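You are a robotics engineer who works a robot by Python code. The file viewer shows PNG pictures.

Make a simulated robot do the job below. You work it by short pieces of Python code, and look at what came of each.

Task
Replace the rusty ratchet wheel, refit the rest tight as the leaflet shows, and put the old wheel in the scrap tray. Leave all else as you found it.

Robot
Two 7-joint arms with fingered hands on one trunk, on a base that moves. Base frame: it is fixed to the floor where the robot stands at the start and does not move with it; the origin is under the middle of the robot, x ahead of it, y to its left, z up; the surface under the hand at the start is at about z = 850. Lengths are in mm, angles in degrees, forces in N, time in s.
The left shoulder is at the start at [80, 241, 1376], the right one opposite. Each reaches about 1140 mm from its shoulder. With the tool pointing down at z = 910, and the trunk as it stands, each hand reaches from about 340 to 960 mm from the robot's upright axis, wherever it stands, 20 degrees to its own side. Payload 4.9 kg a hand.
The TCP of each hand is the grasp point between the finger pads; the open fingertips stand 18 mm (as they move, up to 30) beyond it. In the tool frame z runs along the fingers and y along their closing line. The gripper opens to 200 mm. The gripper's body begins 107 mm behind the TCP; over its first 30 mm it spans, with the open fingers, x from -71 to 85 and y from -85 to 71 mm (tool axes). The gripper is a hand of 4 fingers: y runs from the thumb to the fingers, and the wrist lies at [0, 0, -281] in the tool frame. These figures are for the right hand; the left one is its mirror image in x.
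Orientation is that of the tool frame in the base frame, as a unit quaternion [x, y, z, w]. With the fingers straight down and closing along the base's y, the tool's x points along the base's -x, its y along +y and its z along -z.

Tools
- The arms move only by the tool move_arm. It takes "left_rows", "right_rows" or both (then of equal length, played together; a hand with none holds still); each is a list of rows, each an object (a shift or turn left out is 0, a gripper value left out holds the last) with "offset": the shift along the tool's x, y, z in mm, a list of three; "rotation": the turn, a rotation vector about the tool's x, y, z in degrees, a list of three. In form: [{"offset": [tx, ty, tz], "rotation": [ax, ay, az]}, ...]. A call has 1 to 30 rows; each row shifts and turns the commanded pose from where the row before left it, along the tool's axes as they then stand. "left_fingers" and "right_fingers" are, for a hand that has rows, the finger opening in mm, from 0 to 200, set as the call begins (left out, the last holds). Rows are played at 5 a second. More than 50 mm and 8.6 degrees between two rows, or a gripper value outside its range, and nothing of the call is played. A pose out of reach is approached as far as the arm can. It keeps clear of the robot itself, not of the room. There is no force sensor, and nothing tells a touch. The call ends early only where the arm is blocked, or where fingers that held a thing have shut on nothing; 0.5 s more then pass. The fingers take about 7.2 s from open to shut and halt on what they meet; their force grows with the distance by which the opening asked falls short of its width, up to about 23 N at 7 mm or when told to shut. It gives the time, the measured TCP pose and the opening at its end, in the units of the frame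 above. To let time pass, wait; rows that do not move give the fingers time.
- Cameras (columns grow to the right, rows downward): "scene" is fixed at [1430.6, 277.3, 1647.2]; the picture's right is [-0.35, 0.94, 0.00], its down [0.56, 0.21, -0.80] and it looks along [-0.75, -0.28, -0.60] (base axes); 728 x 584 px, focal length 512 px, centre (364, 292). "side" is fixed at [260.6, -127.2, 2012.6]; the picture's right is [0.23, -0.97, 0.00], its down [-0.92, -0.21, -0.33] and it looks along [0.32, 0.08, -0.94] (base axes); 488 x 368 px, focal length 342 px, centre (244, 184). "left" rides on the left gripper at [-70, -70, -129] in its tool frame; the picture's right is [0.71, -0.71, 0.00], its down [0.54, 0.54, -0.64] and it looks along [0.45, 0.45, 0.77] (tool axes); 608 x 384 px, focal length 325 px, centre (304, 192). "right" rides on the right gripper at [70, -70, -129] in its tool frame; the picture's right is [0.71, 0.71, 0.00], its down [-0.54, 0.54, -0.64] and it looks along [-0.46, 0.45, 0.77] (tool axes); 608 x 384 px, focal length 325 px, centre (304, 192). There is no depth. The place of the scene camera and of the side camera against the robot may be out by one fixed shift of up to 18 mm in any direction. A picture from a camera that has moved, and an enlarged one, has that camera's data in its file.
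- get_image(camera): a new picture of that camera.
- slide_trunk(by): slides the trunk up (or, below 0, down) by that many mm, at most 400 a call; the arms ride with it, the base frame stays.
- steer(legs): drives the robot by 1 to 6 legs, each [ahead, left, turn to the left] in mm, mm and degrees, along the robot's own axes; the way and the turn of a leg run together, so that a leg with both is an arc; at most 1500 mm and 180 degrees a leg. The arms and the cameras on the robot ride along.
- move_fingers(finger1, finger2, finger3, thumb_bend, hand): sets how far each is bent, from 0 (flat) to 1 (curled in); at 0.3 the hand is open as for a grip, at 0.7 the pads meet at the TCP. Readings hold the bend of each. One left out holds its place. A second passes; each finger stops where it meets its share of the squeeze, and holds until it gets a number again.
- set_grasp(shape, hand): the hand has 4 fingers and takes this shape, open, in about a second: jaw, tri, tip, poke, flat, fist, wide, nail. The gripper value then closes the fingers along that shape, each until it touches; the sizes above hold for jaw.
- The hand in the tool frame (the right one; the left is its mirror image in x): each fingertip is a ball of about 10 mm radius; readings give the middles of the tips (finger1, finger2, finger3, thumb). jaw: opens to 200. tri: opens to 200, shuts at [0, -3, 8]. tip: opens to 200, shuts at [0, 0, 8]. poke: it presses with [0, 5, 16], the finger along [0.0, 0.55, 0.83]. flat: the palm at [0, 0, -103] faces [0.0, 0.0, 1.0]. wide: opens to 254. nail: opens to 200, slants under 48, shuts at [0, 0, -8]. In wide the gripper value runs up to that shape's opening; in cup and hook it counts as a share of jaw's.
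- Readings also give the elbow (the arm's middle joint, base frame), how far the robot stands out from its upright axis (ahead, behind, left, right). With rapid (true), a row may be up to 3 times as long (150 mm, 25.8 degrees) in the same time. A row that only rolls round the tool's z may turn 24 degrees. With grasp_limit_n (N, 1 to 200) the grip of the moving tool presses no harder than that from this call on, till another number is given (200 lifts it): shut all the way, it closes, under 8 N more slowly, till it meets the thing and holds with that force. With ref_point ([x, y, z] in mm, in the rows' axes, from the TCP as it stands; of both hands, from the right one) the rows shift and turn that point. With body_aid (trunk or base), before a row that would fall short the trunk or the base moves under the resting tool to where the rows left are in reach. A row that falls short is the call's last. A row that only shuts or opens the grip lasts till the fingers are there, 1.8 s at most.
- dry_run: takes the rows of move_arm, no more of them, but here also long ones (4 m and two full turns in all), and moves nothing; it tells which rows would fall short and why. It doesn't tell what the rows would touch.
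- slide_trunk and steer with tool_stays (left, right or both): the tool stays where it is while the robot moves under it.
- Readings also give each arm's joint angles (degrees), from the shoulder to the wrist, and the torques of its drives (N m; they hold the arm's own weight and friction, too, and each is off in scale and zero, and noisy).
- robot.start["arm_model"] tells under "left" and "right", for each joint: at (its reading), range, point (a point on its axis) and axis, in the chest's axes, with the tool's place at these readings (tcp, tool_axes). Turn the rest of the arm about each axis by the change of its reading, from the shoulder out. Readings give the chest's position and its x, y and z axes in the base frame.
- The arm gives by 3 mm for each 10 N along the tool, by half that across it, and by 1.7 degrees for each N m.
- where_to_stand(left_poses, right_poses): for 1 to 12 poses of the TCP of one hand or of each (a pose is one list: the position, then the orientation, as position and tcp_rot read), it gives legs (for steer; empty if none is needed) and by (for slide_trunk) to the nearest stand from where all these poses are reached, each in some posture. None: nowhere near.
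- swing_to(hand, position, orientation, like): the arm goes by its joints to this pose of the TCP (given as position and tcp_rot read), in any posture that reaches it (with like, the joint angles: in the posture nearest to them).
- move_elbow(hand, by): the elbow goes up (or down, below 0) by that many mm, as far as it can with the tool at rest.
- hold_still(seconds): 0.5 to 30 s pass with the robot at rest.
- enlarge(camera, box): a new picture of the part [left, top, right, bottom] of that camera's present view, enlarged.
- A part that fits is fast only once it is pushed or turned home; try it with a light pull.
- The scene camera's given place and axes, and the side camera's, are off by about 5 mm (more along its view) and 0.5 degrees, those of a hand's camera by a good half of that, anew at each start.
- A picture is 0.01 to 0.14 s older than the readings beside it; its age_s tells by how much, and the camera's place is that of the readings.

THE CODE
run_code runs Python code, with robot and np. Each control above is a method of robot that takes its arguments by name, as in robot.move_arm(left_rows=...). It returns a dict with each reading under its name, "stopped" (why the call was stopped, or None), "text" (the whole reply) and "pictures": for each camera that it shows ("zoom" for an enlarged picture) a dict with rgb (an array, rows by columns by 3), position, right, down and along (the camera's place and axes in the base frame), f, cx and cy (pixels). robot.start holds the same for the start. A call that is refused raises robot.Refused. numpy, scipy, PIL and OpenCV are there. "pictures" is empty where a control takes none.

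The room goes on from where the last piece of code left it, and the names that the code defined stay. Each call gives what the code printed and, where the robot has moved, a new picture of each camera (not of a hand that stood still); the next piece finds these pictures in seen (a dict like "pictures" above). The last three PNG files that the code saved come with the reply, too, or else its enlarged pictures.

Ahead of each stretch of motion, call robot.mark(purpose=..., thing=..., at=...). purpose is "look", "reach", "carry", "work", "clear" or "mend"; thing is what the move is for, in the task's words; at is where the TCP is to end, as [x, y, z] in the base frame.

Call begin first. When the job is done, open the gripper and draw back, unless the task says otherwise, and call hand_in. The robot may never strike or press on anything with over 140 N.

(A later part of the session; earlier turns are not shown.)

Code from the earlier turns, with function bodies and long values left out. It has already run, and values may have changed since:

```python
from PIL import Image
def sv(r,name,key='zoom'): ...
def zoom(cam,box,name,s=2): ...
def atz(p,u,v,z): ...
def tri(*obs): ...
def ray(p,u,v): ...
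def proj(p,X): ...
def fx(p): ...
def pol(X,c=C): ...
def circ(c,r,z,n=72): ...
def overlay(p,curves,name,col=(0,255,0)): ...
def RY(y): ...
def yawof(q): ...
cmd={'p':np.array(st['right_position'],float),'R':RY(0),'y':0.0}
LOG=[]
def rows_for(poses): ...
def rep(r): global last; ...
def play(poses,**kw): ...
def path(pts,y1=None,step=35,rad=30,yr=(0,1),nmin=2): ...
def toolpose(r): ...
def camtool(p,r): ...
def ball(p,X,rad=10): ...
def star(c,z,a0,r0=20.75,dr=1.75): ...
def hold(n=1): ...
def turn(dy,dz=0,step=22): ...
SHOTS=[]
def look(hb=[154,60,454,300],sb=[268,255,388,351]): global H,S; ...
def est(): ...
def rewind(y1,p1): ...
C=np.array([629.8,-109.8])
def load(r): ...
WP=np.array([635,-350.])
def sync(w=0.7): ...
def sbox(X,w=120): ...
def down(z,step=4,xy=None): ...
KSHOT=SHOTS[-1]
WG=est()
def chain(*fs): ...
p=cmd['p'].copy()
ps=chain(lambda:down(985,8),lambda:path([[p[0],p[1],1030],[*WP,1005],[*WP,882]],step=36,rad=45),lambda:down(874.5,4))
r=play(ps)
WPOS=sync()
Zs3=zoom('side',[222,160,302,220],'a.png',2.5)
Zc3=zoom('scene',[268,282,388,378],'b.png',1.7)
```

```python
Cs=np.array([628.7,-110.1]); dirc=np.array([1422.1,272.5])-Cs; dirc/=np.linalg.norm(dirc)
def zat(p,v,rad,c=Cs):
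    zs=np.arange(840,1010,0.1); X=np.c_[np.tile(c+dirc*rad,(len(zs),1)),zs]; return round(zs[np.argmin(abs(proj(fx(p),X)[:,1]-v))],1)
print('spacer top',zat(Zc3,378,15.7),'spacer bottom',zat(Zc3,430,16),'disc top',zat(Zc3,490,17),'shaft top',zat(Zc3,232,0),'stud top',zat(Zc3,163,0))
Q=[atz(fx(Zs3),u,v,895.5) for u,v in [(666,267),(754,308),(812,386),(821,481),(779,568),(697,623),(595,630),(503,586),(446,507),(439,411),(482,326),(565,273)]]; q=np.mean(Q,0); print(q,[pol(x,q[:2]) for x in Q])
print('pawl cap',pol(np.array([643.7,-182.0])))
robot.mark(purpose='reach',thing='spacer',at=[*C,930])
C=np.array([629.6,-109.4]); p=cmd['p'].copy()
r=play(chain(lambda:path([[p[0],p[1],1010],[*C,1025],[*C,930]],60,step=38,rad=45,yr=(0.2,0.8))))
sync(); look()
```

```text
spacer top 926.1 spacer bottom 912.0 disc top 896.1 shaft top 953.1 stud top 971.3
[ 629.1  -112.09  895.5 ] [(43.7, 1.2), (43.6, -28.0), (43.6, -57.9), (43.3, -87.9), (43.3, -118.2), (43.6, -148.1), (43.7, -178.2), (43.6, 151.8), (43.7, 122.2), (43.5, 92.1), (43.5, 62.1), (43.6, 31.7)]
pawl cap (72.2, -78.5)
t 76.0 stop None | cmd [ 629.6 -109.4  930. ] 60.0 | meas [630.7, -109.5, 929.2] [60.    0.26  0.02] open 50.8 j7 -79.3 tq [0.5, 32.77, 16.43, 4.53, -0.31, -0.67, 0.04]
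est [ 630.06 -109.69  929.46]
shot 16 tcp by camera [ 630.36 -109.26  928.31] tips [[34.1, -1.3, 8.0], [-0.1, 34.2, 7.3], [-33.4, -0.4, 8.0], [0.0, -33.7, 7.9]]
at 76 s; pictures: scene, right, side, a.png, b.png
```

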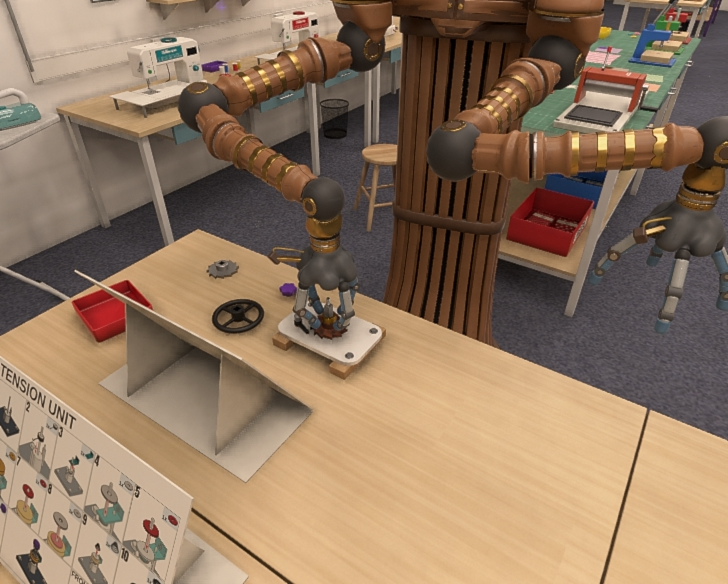

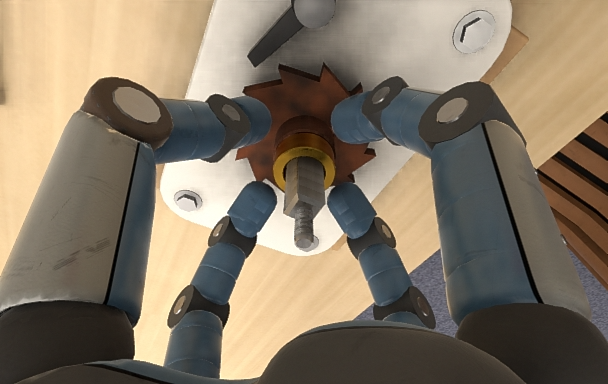

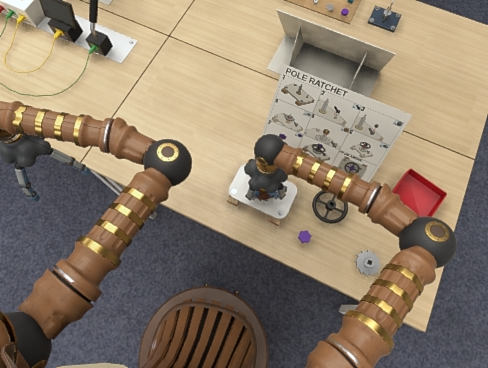

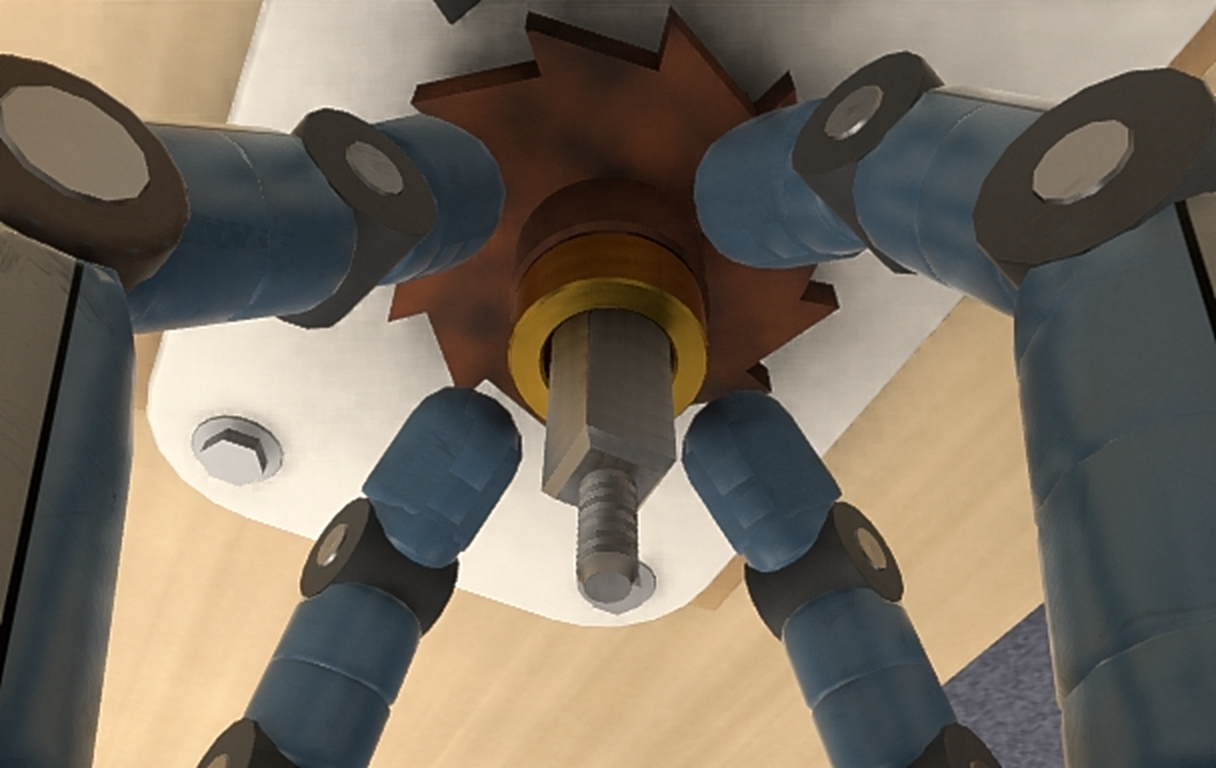

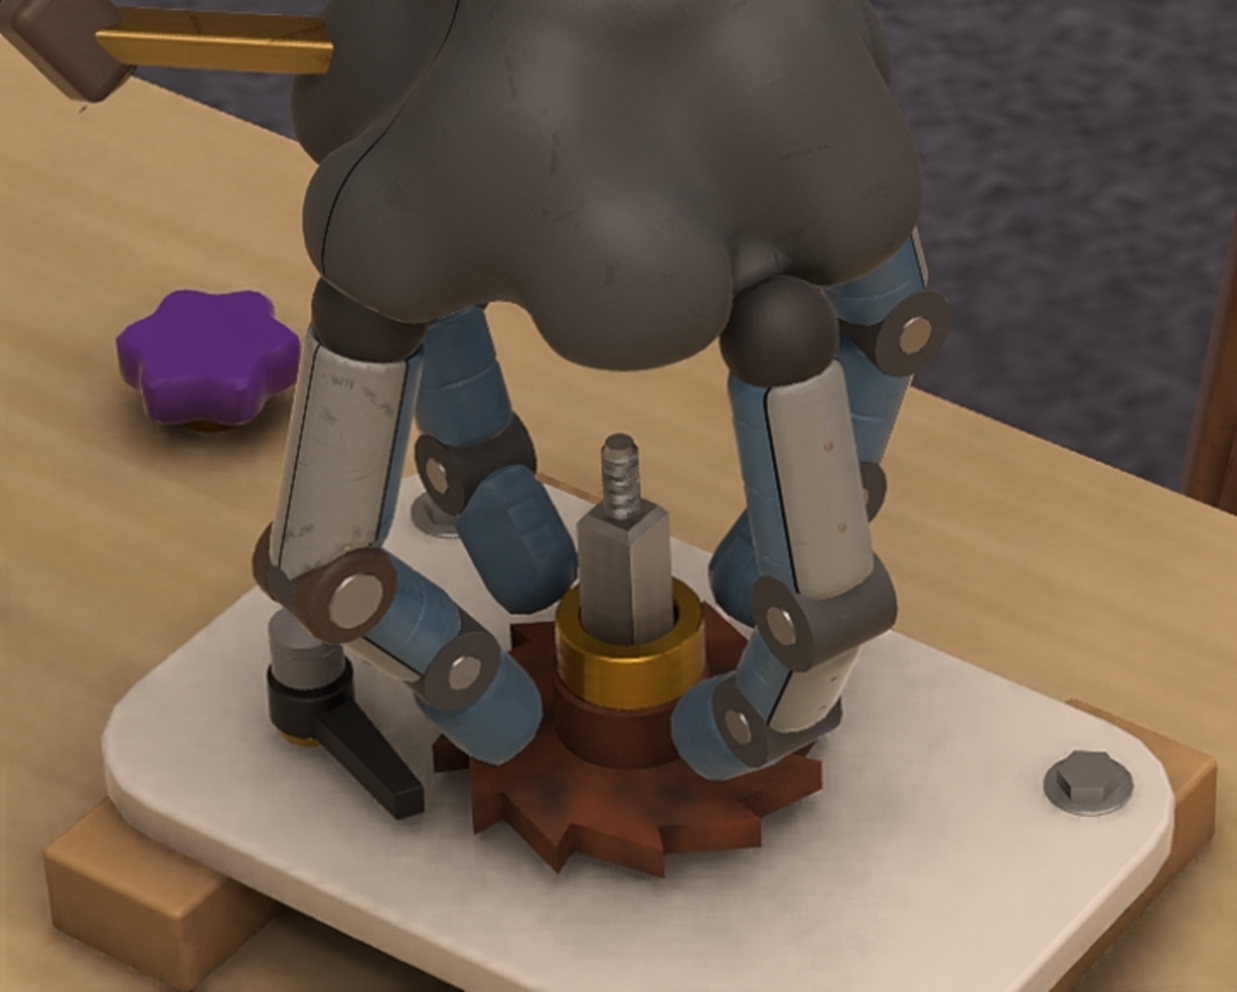

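```python
r=play(hold(),right_fingers=15); SG=est(); print(SG,load(r)); look(); SSHOT=SHOTS[-1]
W1=zoom('side',[300,183,360,228],'c.png',2)
```

```text
t 77.8 stop None | cmd [ 629.92 -109.6   929.62] 60.0 | meas [632.2, -110.0, 929.6] [60.    0.26  0.02] open 31.3 j7 -79.3 tq [1.29, 33.42, 16.64, 3.85, -0.22, -0.7, -0.04]
[ 630.96 -110.29  929.86] 50.06
shot 17 tcp by camera [ 630.66 -109.96  928.71] tips [[22.5, 0.7, 6.7], [-0.6, 22.8, 6.6], [-22.1, -1.4, 6.8], [-0.2, -21.3, 6.0]]
at 78 s; pictures: scene, right, side, a.png, b.png, c.png
```

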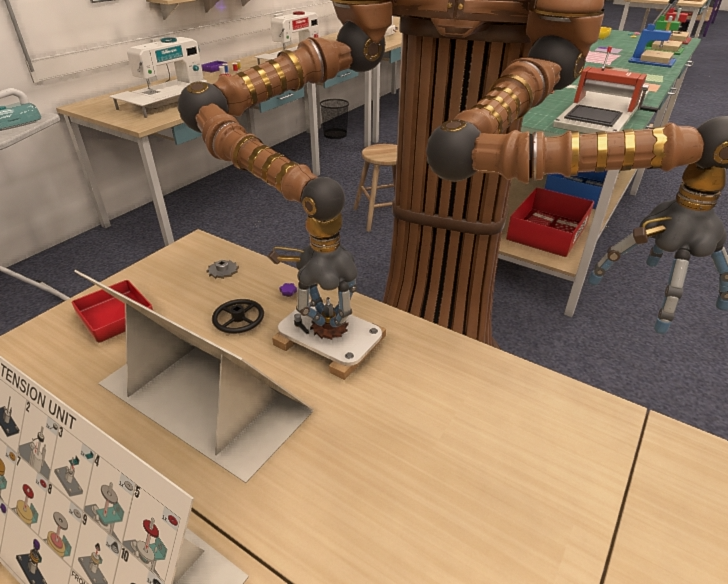

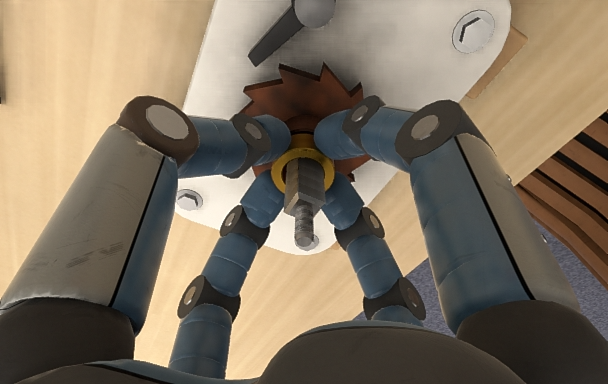

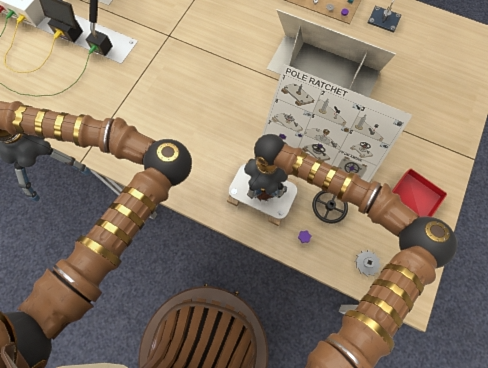

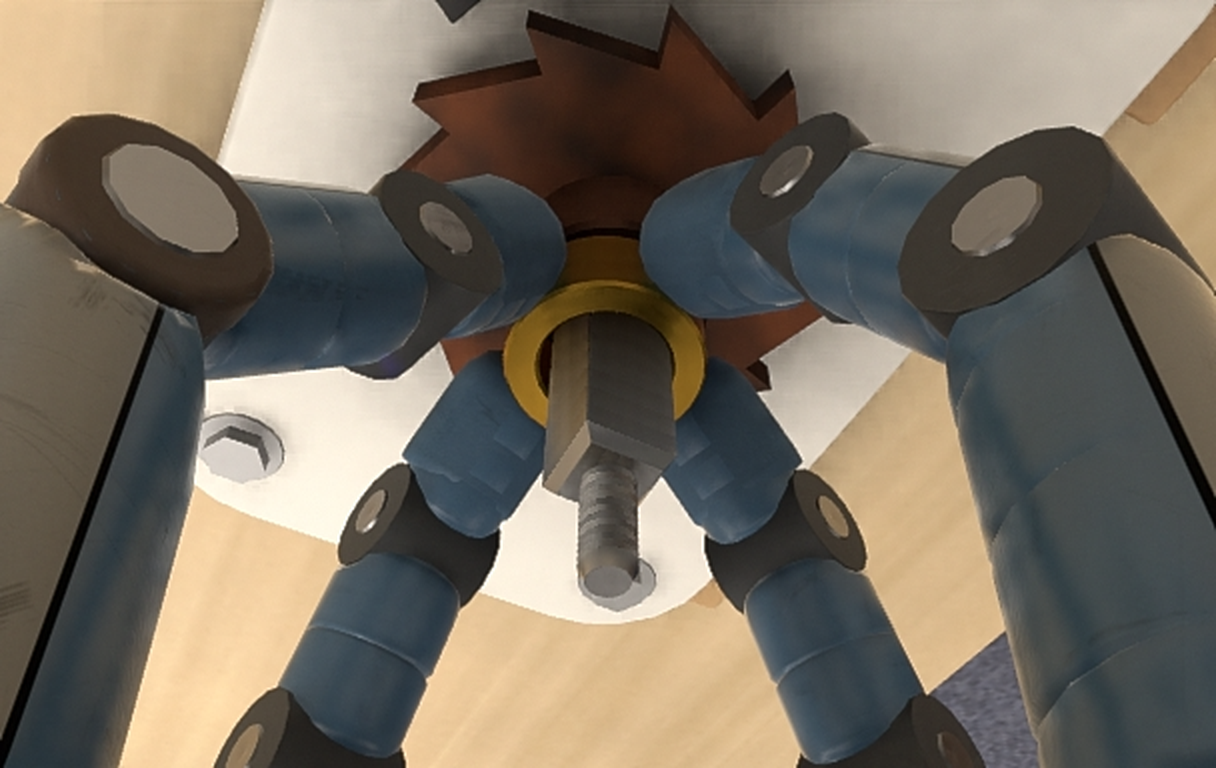

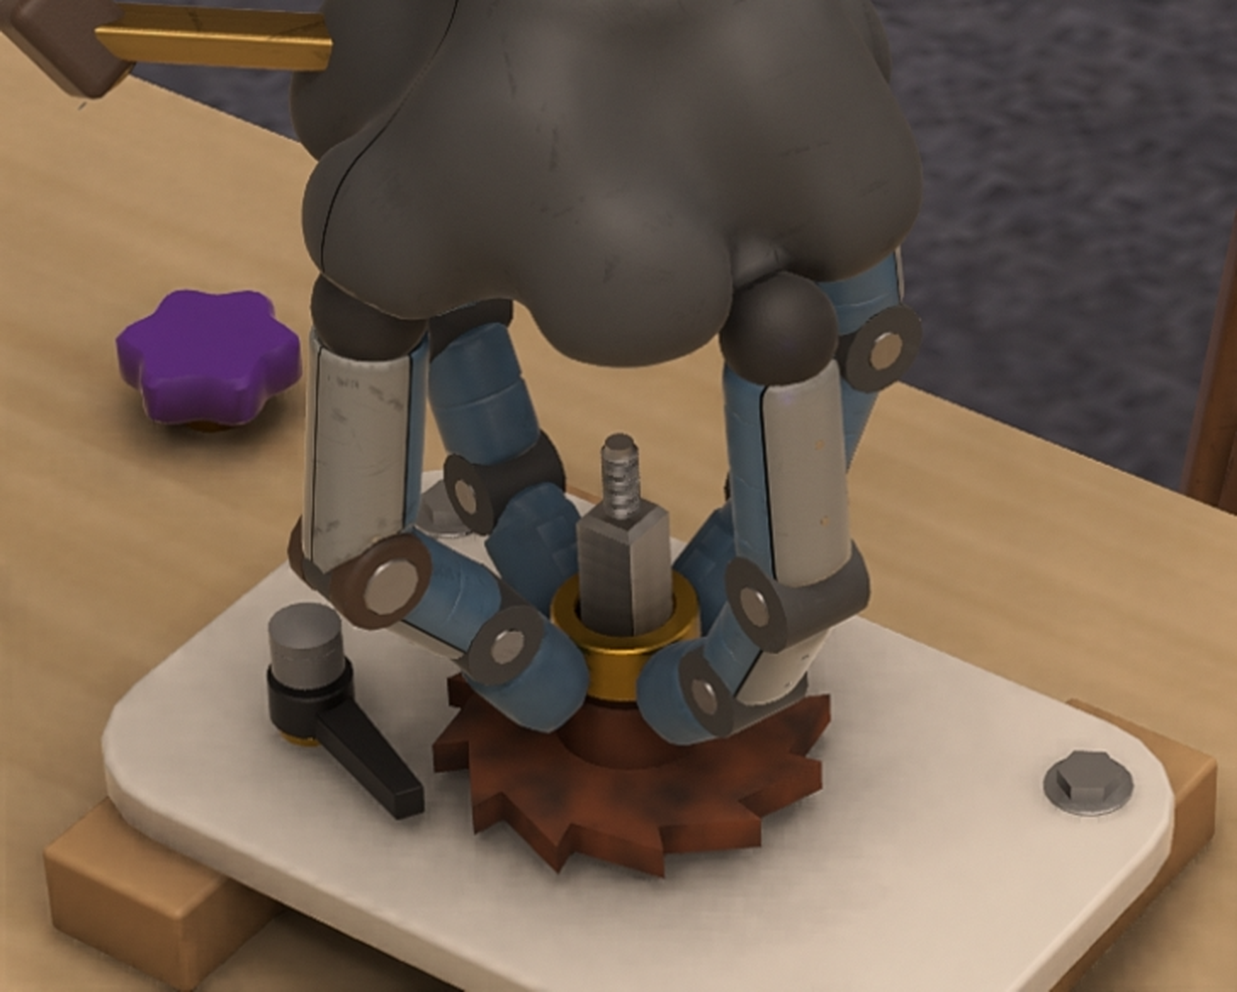

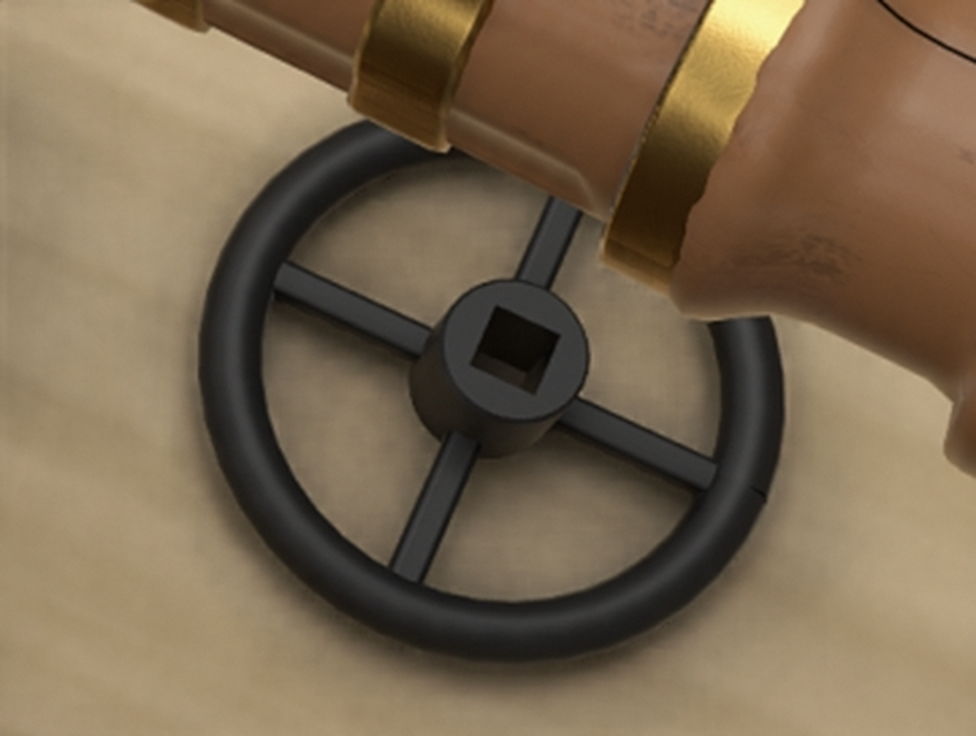

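```python
WP=WPOS[:2].copy()
robot.mark(purpose='carry',thing='spacer',at=[*WP,894])
sync(); p=cmd['p'].copy()
ps=chain(lambda:down(975,11),lambda:path([[p[0],p[1],1025],[*WP,1000],[*WP,898]],step=36,rad=40))
print(len(ps)); r=play(ps); print(load(r)); sync()
look(sb=sbox([*WP,880]))
```

```text
est [ 630.96 -110.29  929.86]
18
t 82.4 stop None | cmd [ 634.68 -348.31  898.  ] 60.0 | meas [636.0, -348.8, 898.2] [60.    0.1   0.06] open 31.2 j7 -103.5 tq [0.44, 33.79, 16.38, 3.65, -0.17, -0.69, -0.05]
50.17
est [ 634.26 -348.36  899.33]
shot 18 tcp by camera [ 633.45 -347.31  899.05] tips [[22.5, 0.7, 6.7], [-0.6, 22.8, 6.6], [-22.1, -1.4, 6.8], [-0.3, -21.9, 7.1]]
at 82 s; pictures: scene, right, side, a.png, b.png
```

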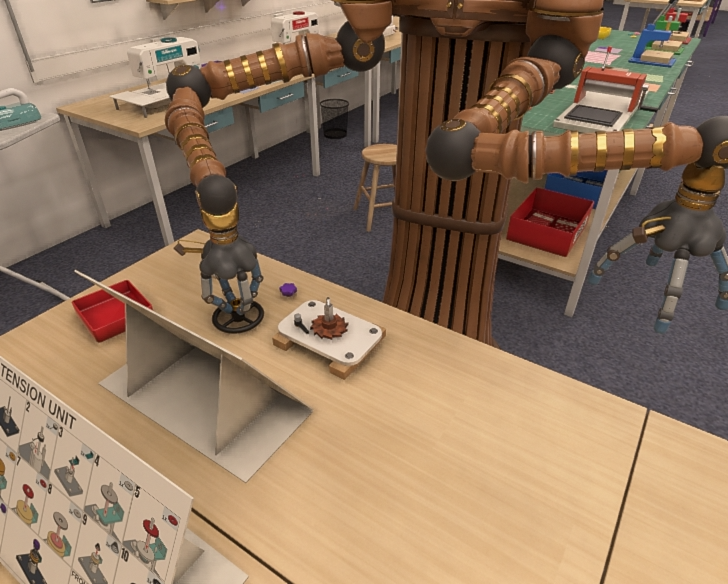

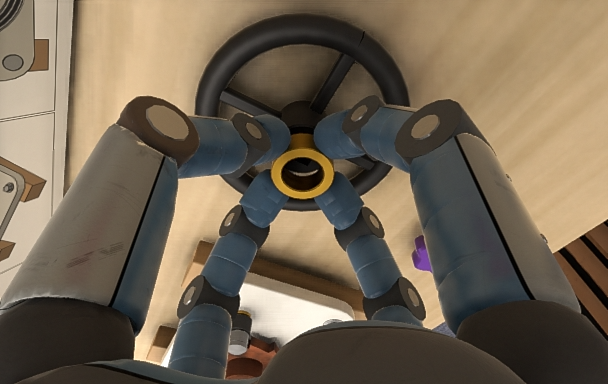

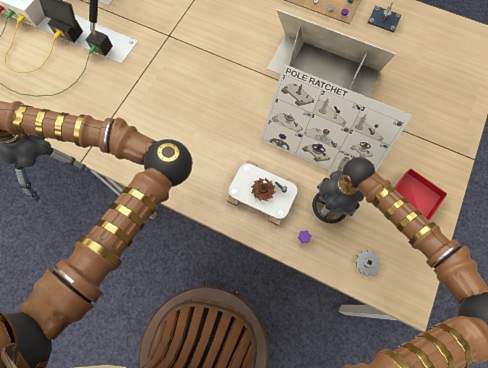

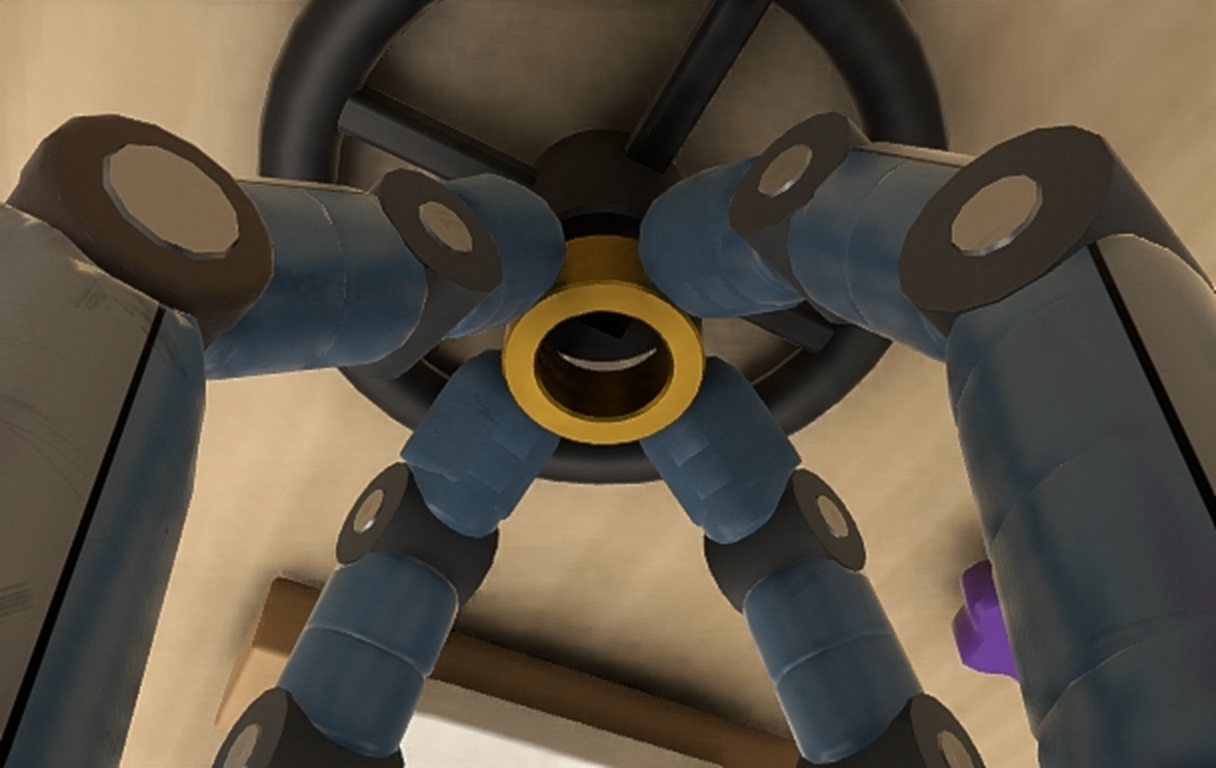

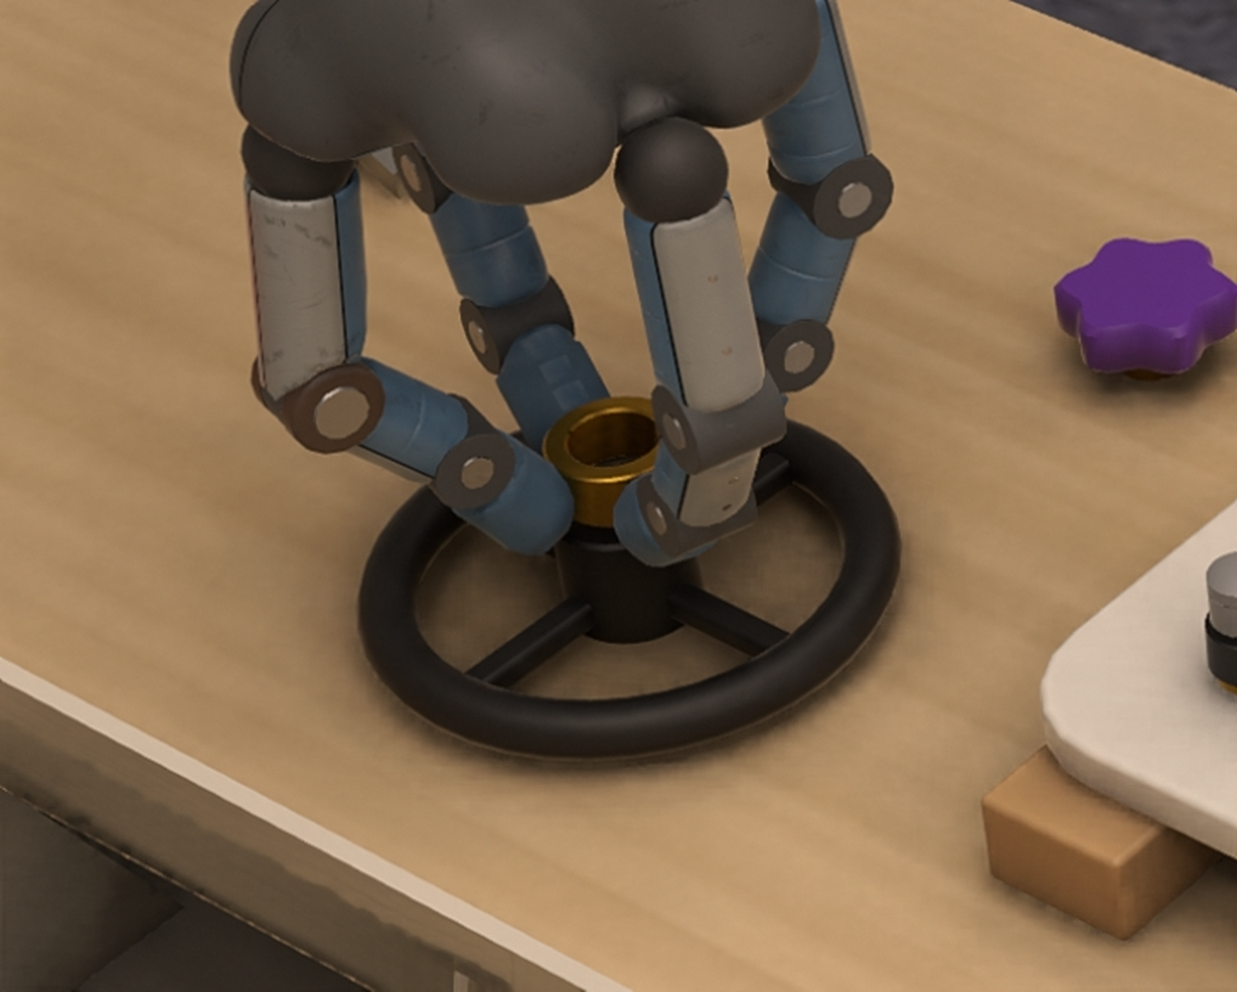

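```python
r=play(down(894.3,2.5)); print(load(r))
robot.mark(purpose='clear',thing='spacer',at=[*WP,930])
play(hold(),right_fingers=48); SPOS=sync(); look(sb=sbox([*WP,880])); SSHOT2=SHOTS[-1]; Image.open('a.png').save('c.png')
robot.mark(purpose='reach',thing='rusty ratchet wheel',at=[*C,919.5])
p=cmd['p'].copy(); C=np.array([629.3,-109.4])
r=play(chain(lambda:path([[p[0],p[1],1010],[*C,1025],[*C,920.0]],60,step=38,rad=45)))
sync(); look()
```

```text
t 83.2 stop None | cmd [ 634.39 -348.35  894.3 ] 60.0 | meas [636.5, -348.0, 893.6] [60.    0.26  0.02] open 31.2 j7 -103.6 tq [0.71, 33.64, 16.64, 3.91, -0.26, -0.56, -0.04]
50.28
t 84.7 stop None | cmd [ 634.39 -348.35  894.3 ] 60.0 | meas [636.6, -347.9, 893.9] [60.    0.26  0.02] open 47.6 j7 -103.6 tq [1.3, 33.62, 16.19, 4.4, -0.34, -0.69, -0.05]
est [ 635.41 -348.04  894.11]
shot 19 tcp by camera [ 635.16 -347.56  892.91] tips [[33.1, -0.1, 8.0], [-0.4, 32.8, 8.2], [-32.6, -0.1, 7.8], [-0.3, -33.2, 7.9]]
t 88.1 stop None | cmd [ 629.3 -109.4  920. ] 60.0 | meas [629.5, -109.0, 920.3] [60.    0.26  0.02] open 47.7 j7 -78.9 tq [1.68, 34.0, 16.51, 4.21, -0.45, -0.51, -0.03]
est [ 628.21 -108.84  919.71]
shot 20 tcp by camera [ 627.86 -108.06  917.71] tips [[33.1, -0.1, 8.0], [-0.4, 32.8, 8.2], [-34.2, -0.3, 8.6], [-0.3, -33.2, 7.9]]
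at 88 s; pictures: scene, right, side, c.png, a.png, b.png
```

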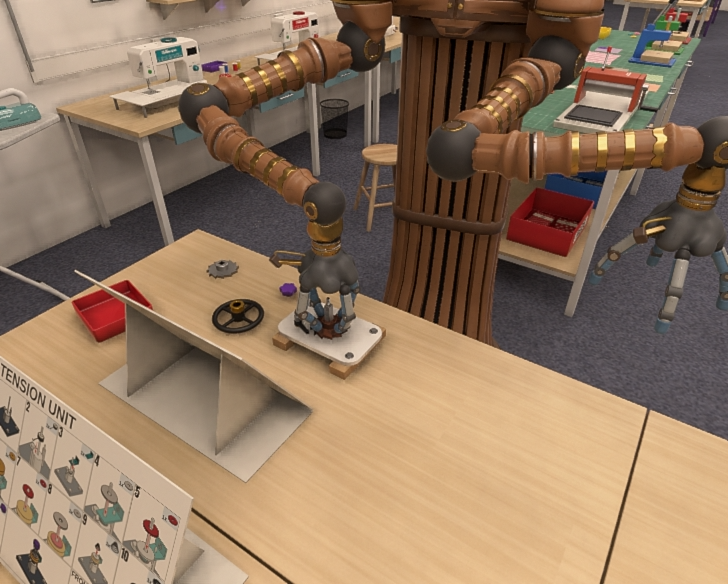

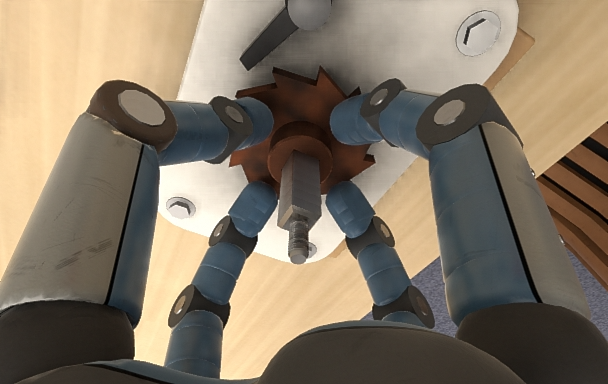

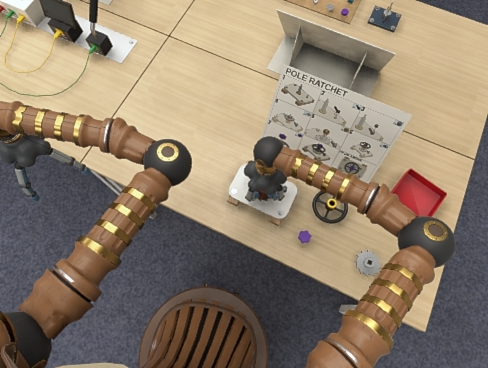

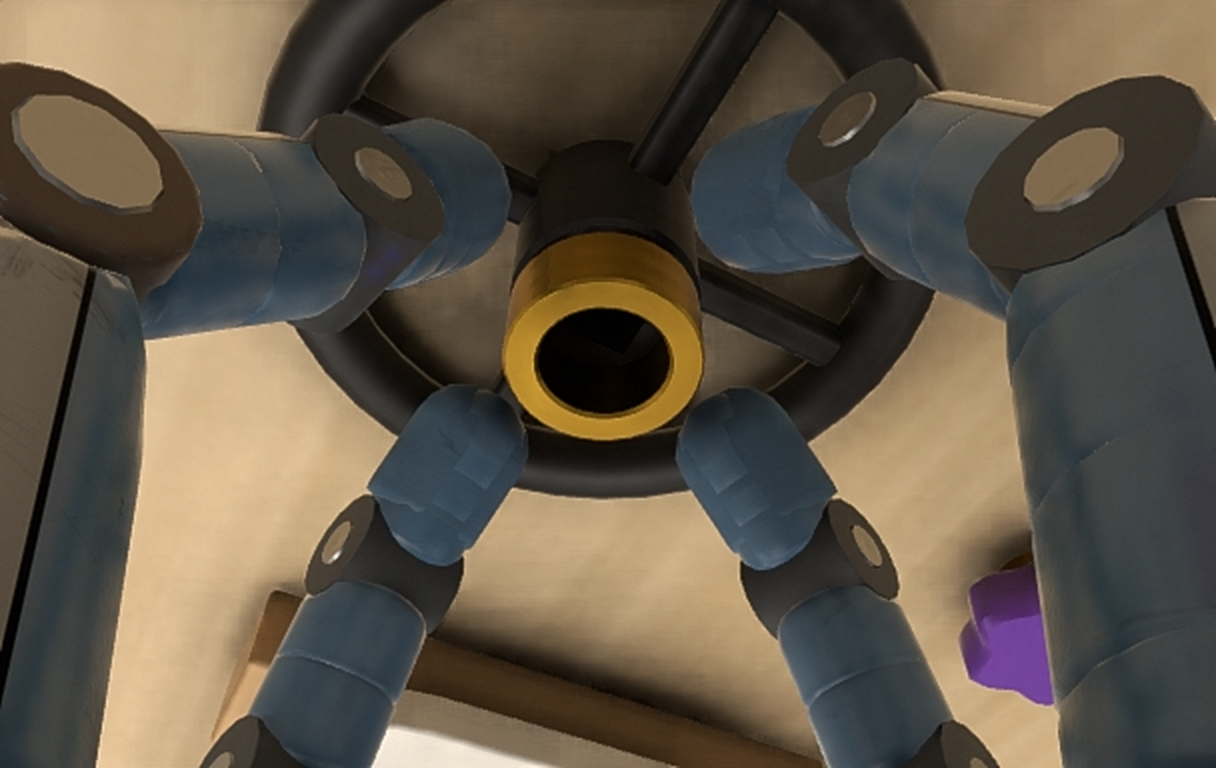

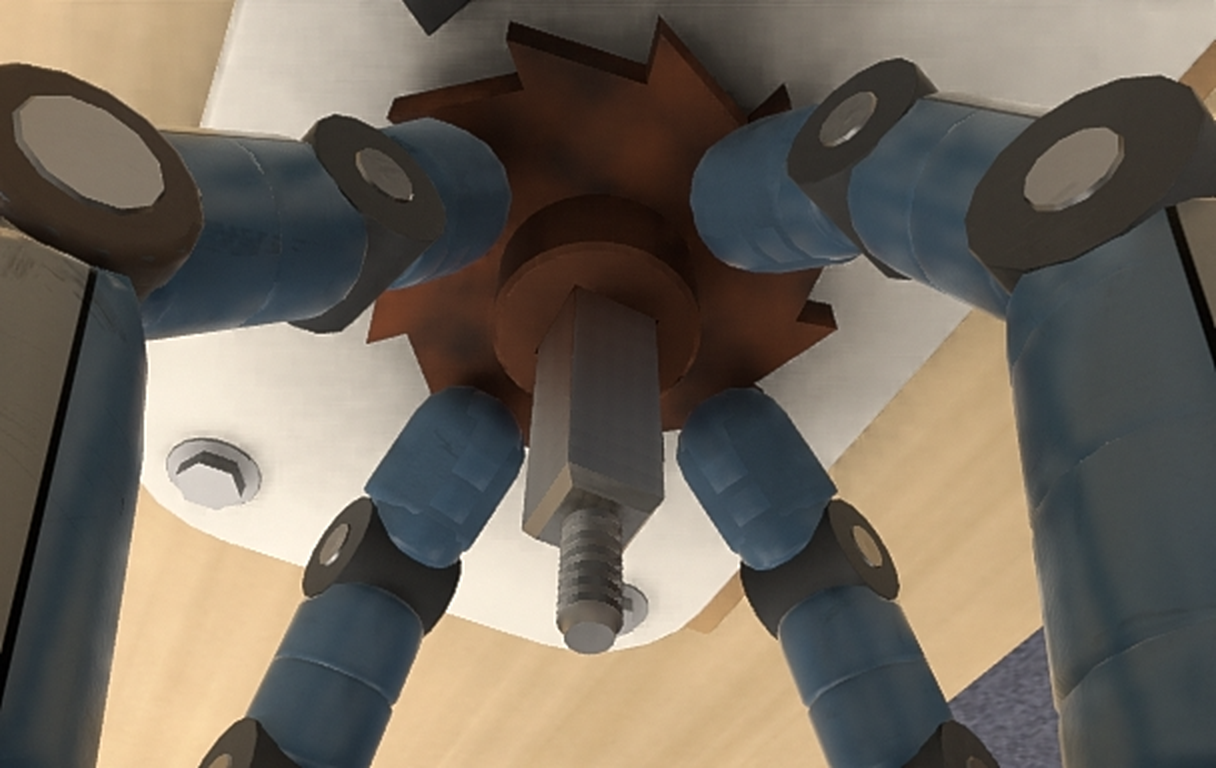

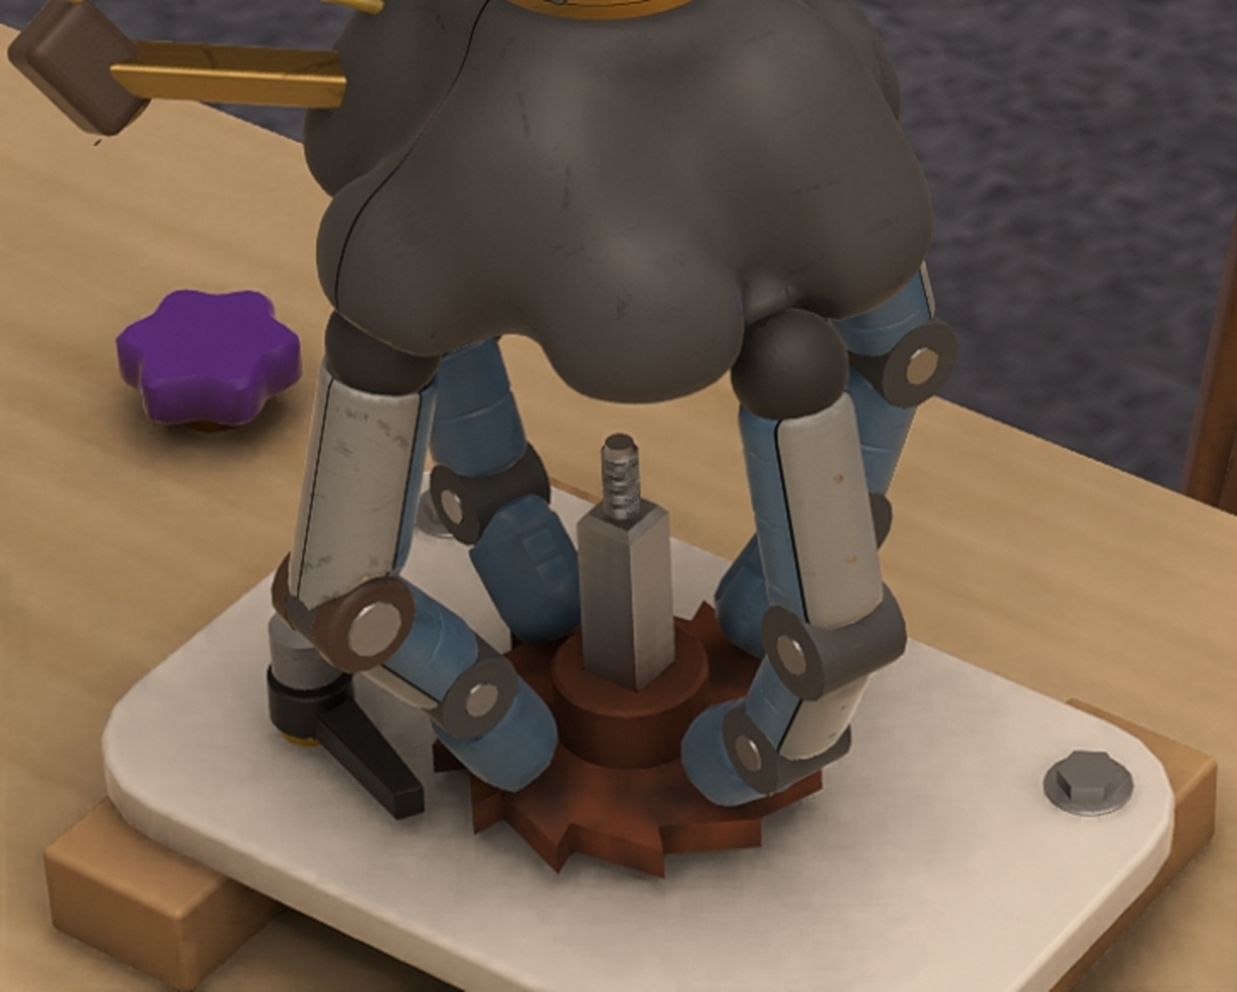

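```python
p=cmd['p']+[1.1,-0.4,-1.0]
r=play([(p,60),(p,60)],right_fingers=15); OG=est(); print(OG,load(r)); look(); OSHOT=SHOTS[-1]
TR=zoom('side',[380,160,460,230],'c.png',2)
```

```text
t 89.0 stop None | cmd [ 629.64 -109.41  918.79] 60 | meas [631.1, -109.8, 917.6] [60.    0.26  0.02] open 29.3 j7 -79.2 tq [0.26, 33.95, 18.26, 4.73, -0.35, 0.03, -0.04]
[ 630.36 -109.99  917.36] 52.21000000000001
shot 21 tcp by camera [ 630.56 -109.56  915.71] tips [[24.4, -0.9, 8.1], [0.1, 24.3, 8.0], [-22.9, -0.1, 7.6], [0.2, -23.2, 7.0]]
at 89 s; pictures: scene, right, side, a.png, b.png, c.png
```

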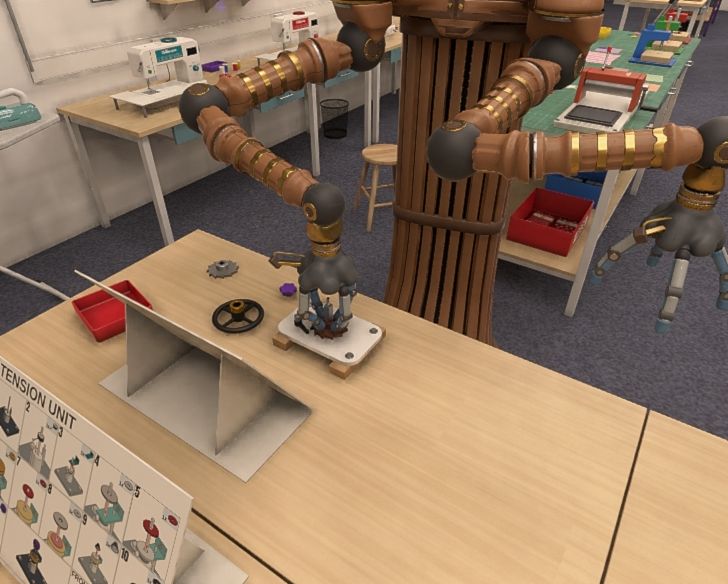

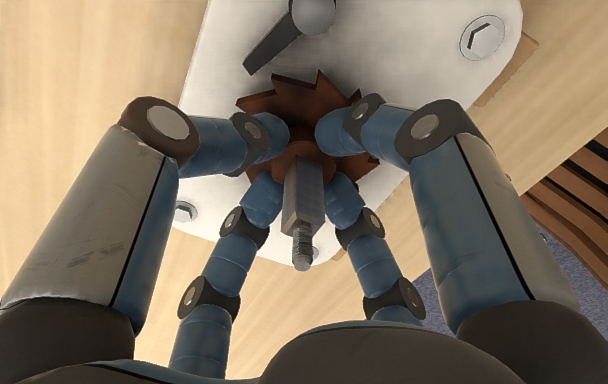

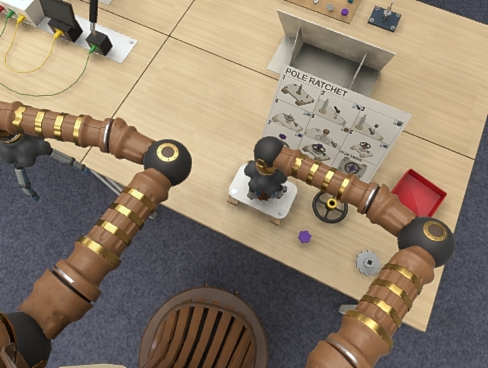

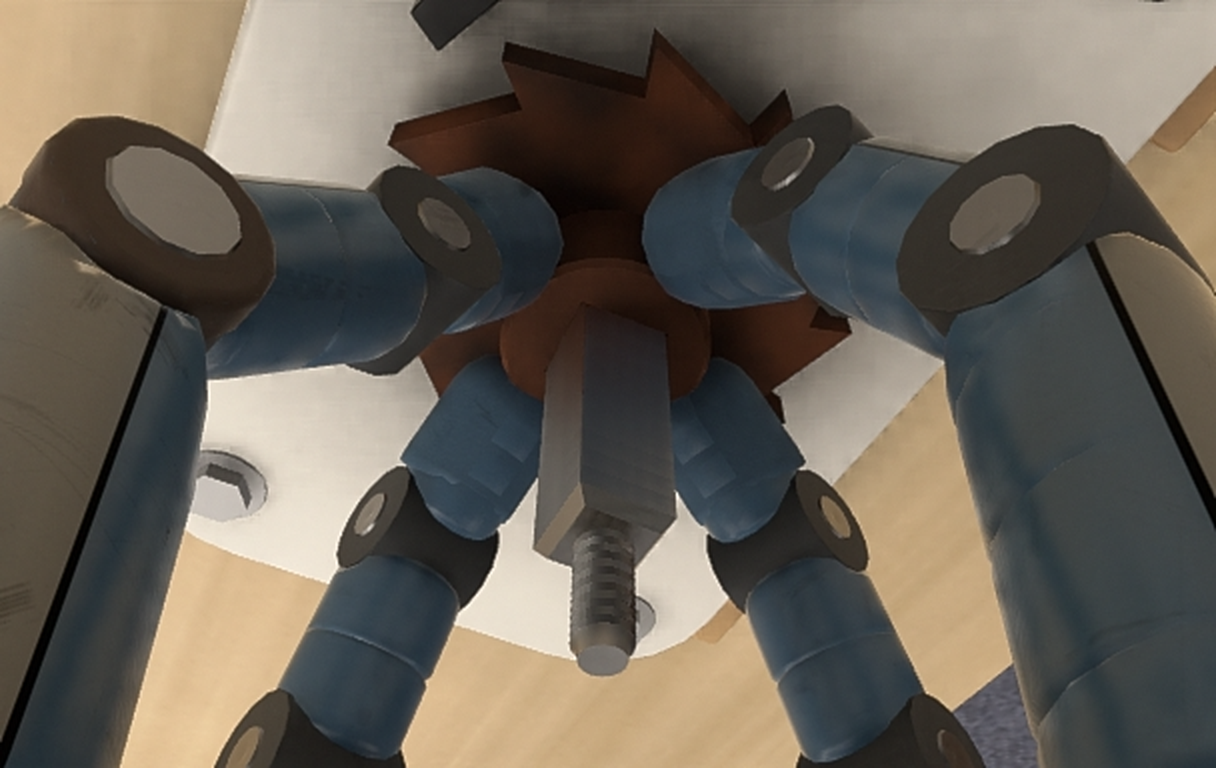

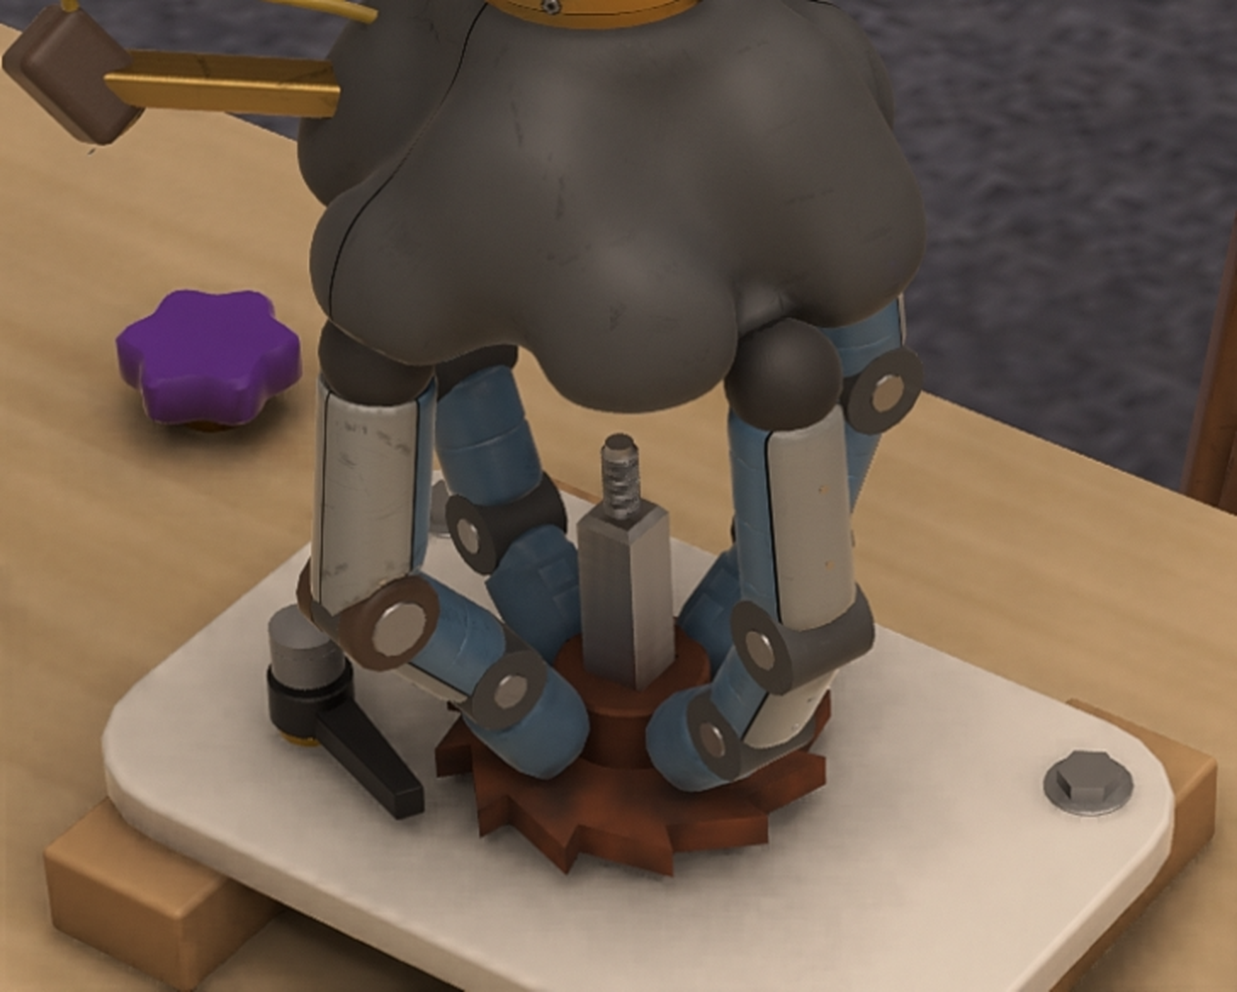

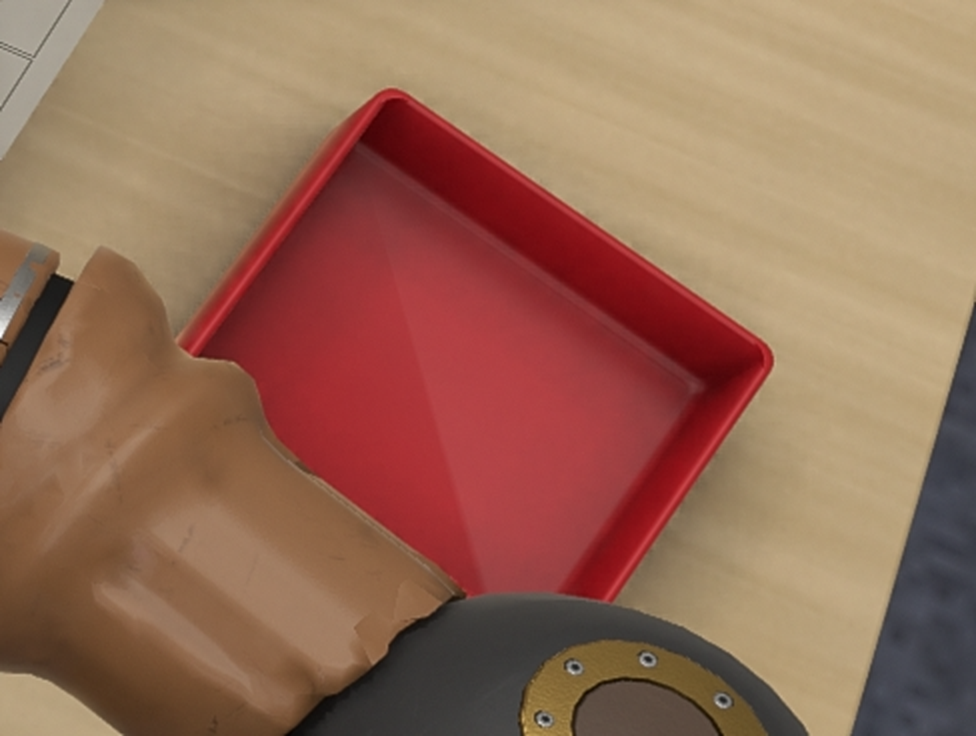

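```python
TC=zoom('scene',[55,255,175,351],'c.png',1.5)
a=tri((fx(TR),390,88),(fx(TC),350,690)); b=tri((fx(TR),774,358),(fx(TC),150,430)); print(a,b)
zt=(a[0][2]+b[0][2])/2
Q=np.array([atz(fx(TC),u,v,zt) for u,v in [(150,430),(350,690),(882,460),(657,226)]]); print(Q,Q.mean(0)); TP=Q.mean(0)[:2]
import os; os.remove('c.png')
robot.mark(purpose='carry',thing='rusty ratchet wheel',at=[*TP,882])
r=play(down(934,4)); print(load(r),est()); look()
```

```text
(array([ 824.55, -600.38,  886.21]), [0.28, 0.28]) (array([ 758.8 , -730.82,  883.42]), [0.35, 0.35])
[[ 760.   -729.47  884.82]
 [ 823.44 -601.62  884.82]
 [ 702.15 -540.07  884.82]
 [ 637.57 -669.63  884.82]] [ 730.79 -635.2   884.82]
t 90.3 stop None | cmd [ 629.64 -109.41  934.  ] 60 | meas [630.0, -110.8, 934.8] [60.    0.16 -0.04] open 29.5 j7 -78.9 tq [-0.8, 34.78, 18.58, 5.5, 0.29, -0.16, -0.03]
53.36 [ 630.12 -110.97  934.38]
shot 22 tcp by camera [ 631.18 -110.53  932.56] tips [[23.6, 0.1, 8.0], [0.1, 24.4, 7.5], [-22.9, -0.1, 7.6], [-0.2, -22.1, 7.9]]
at 90 s; pictures: scene, right, side, a.png, b.png
```

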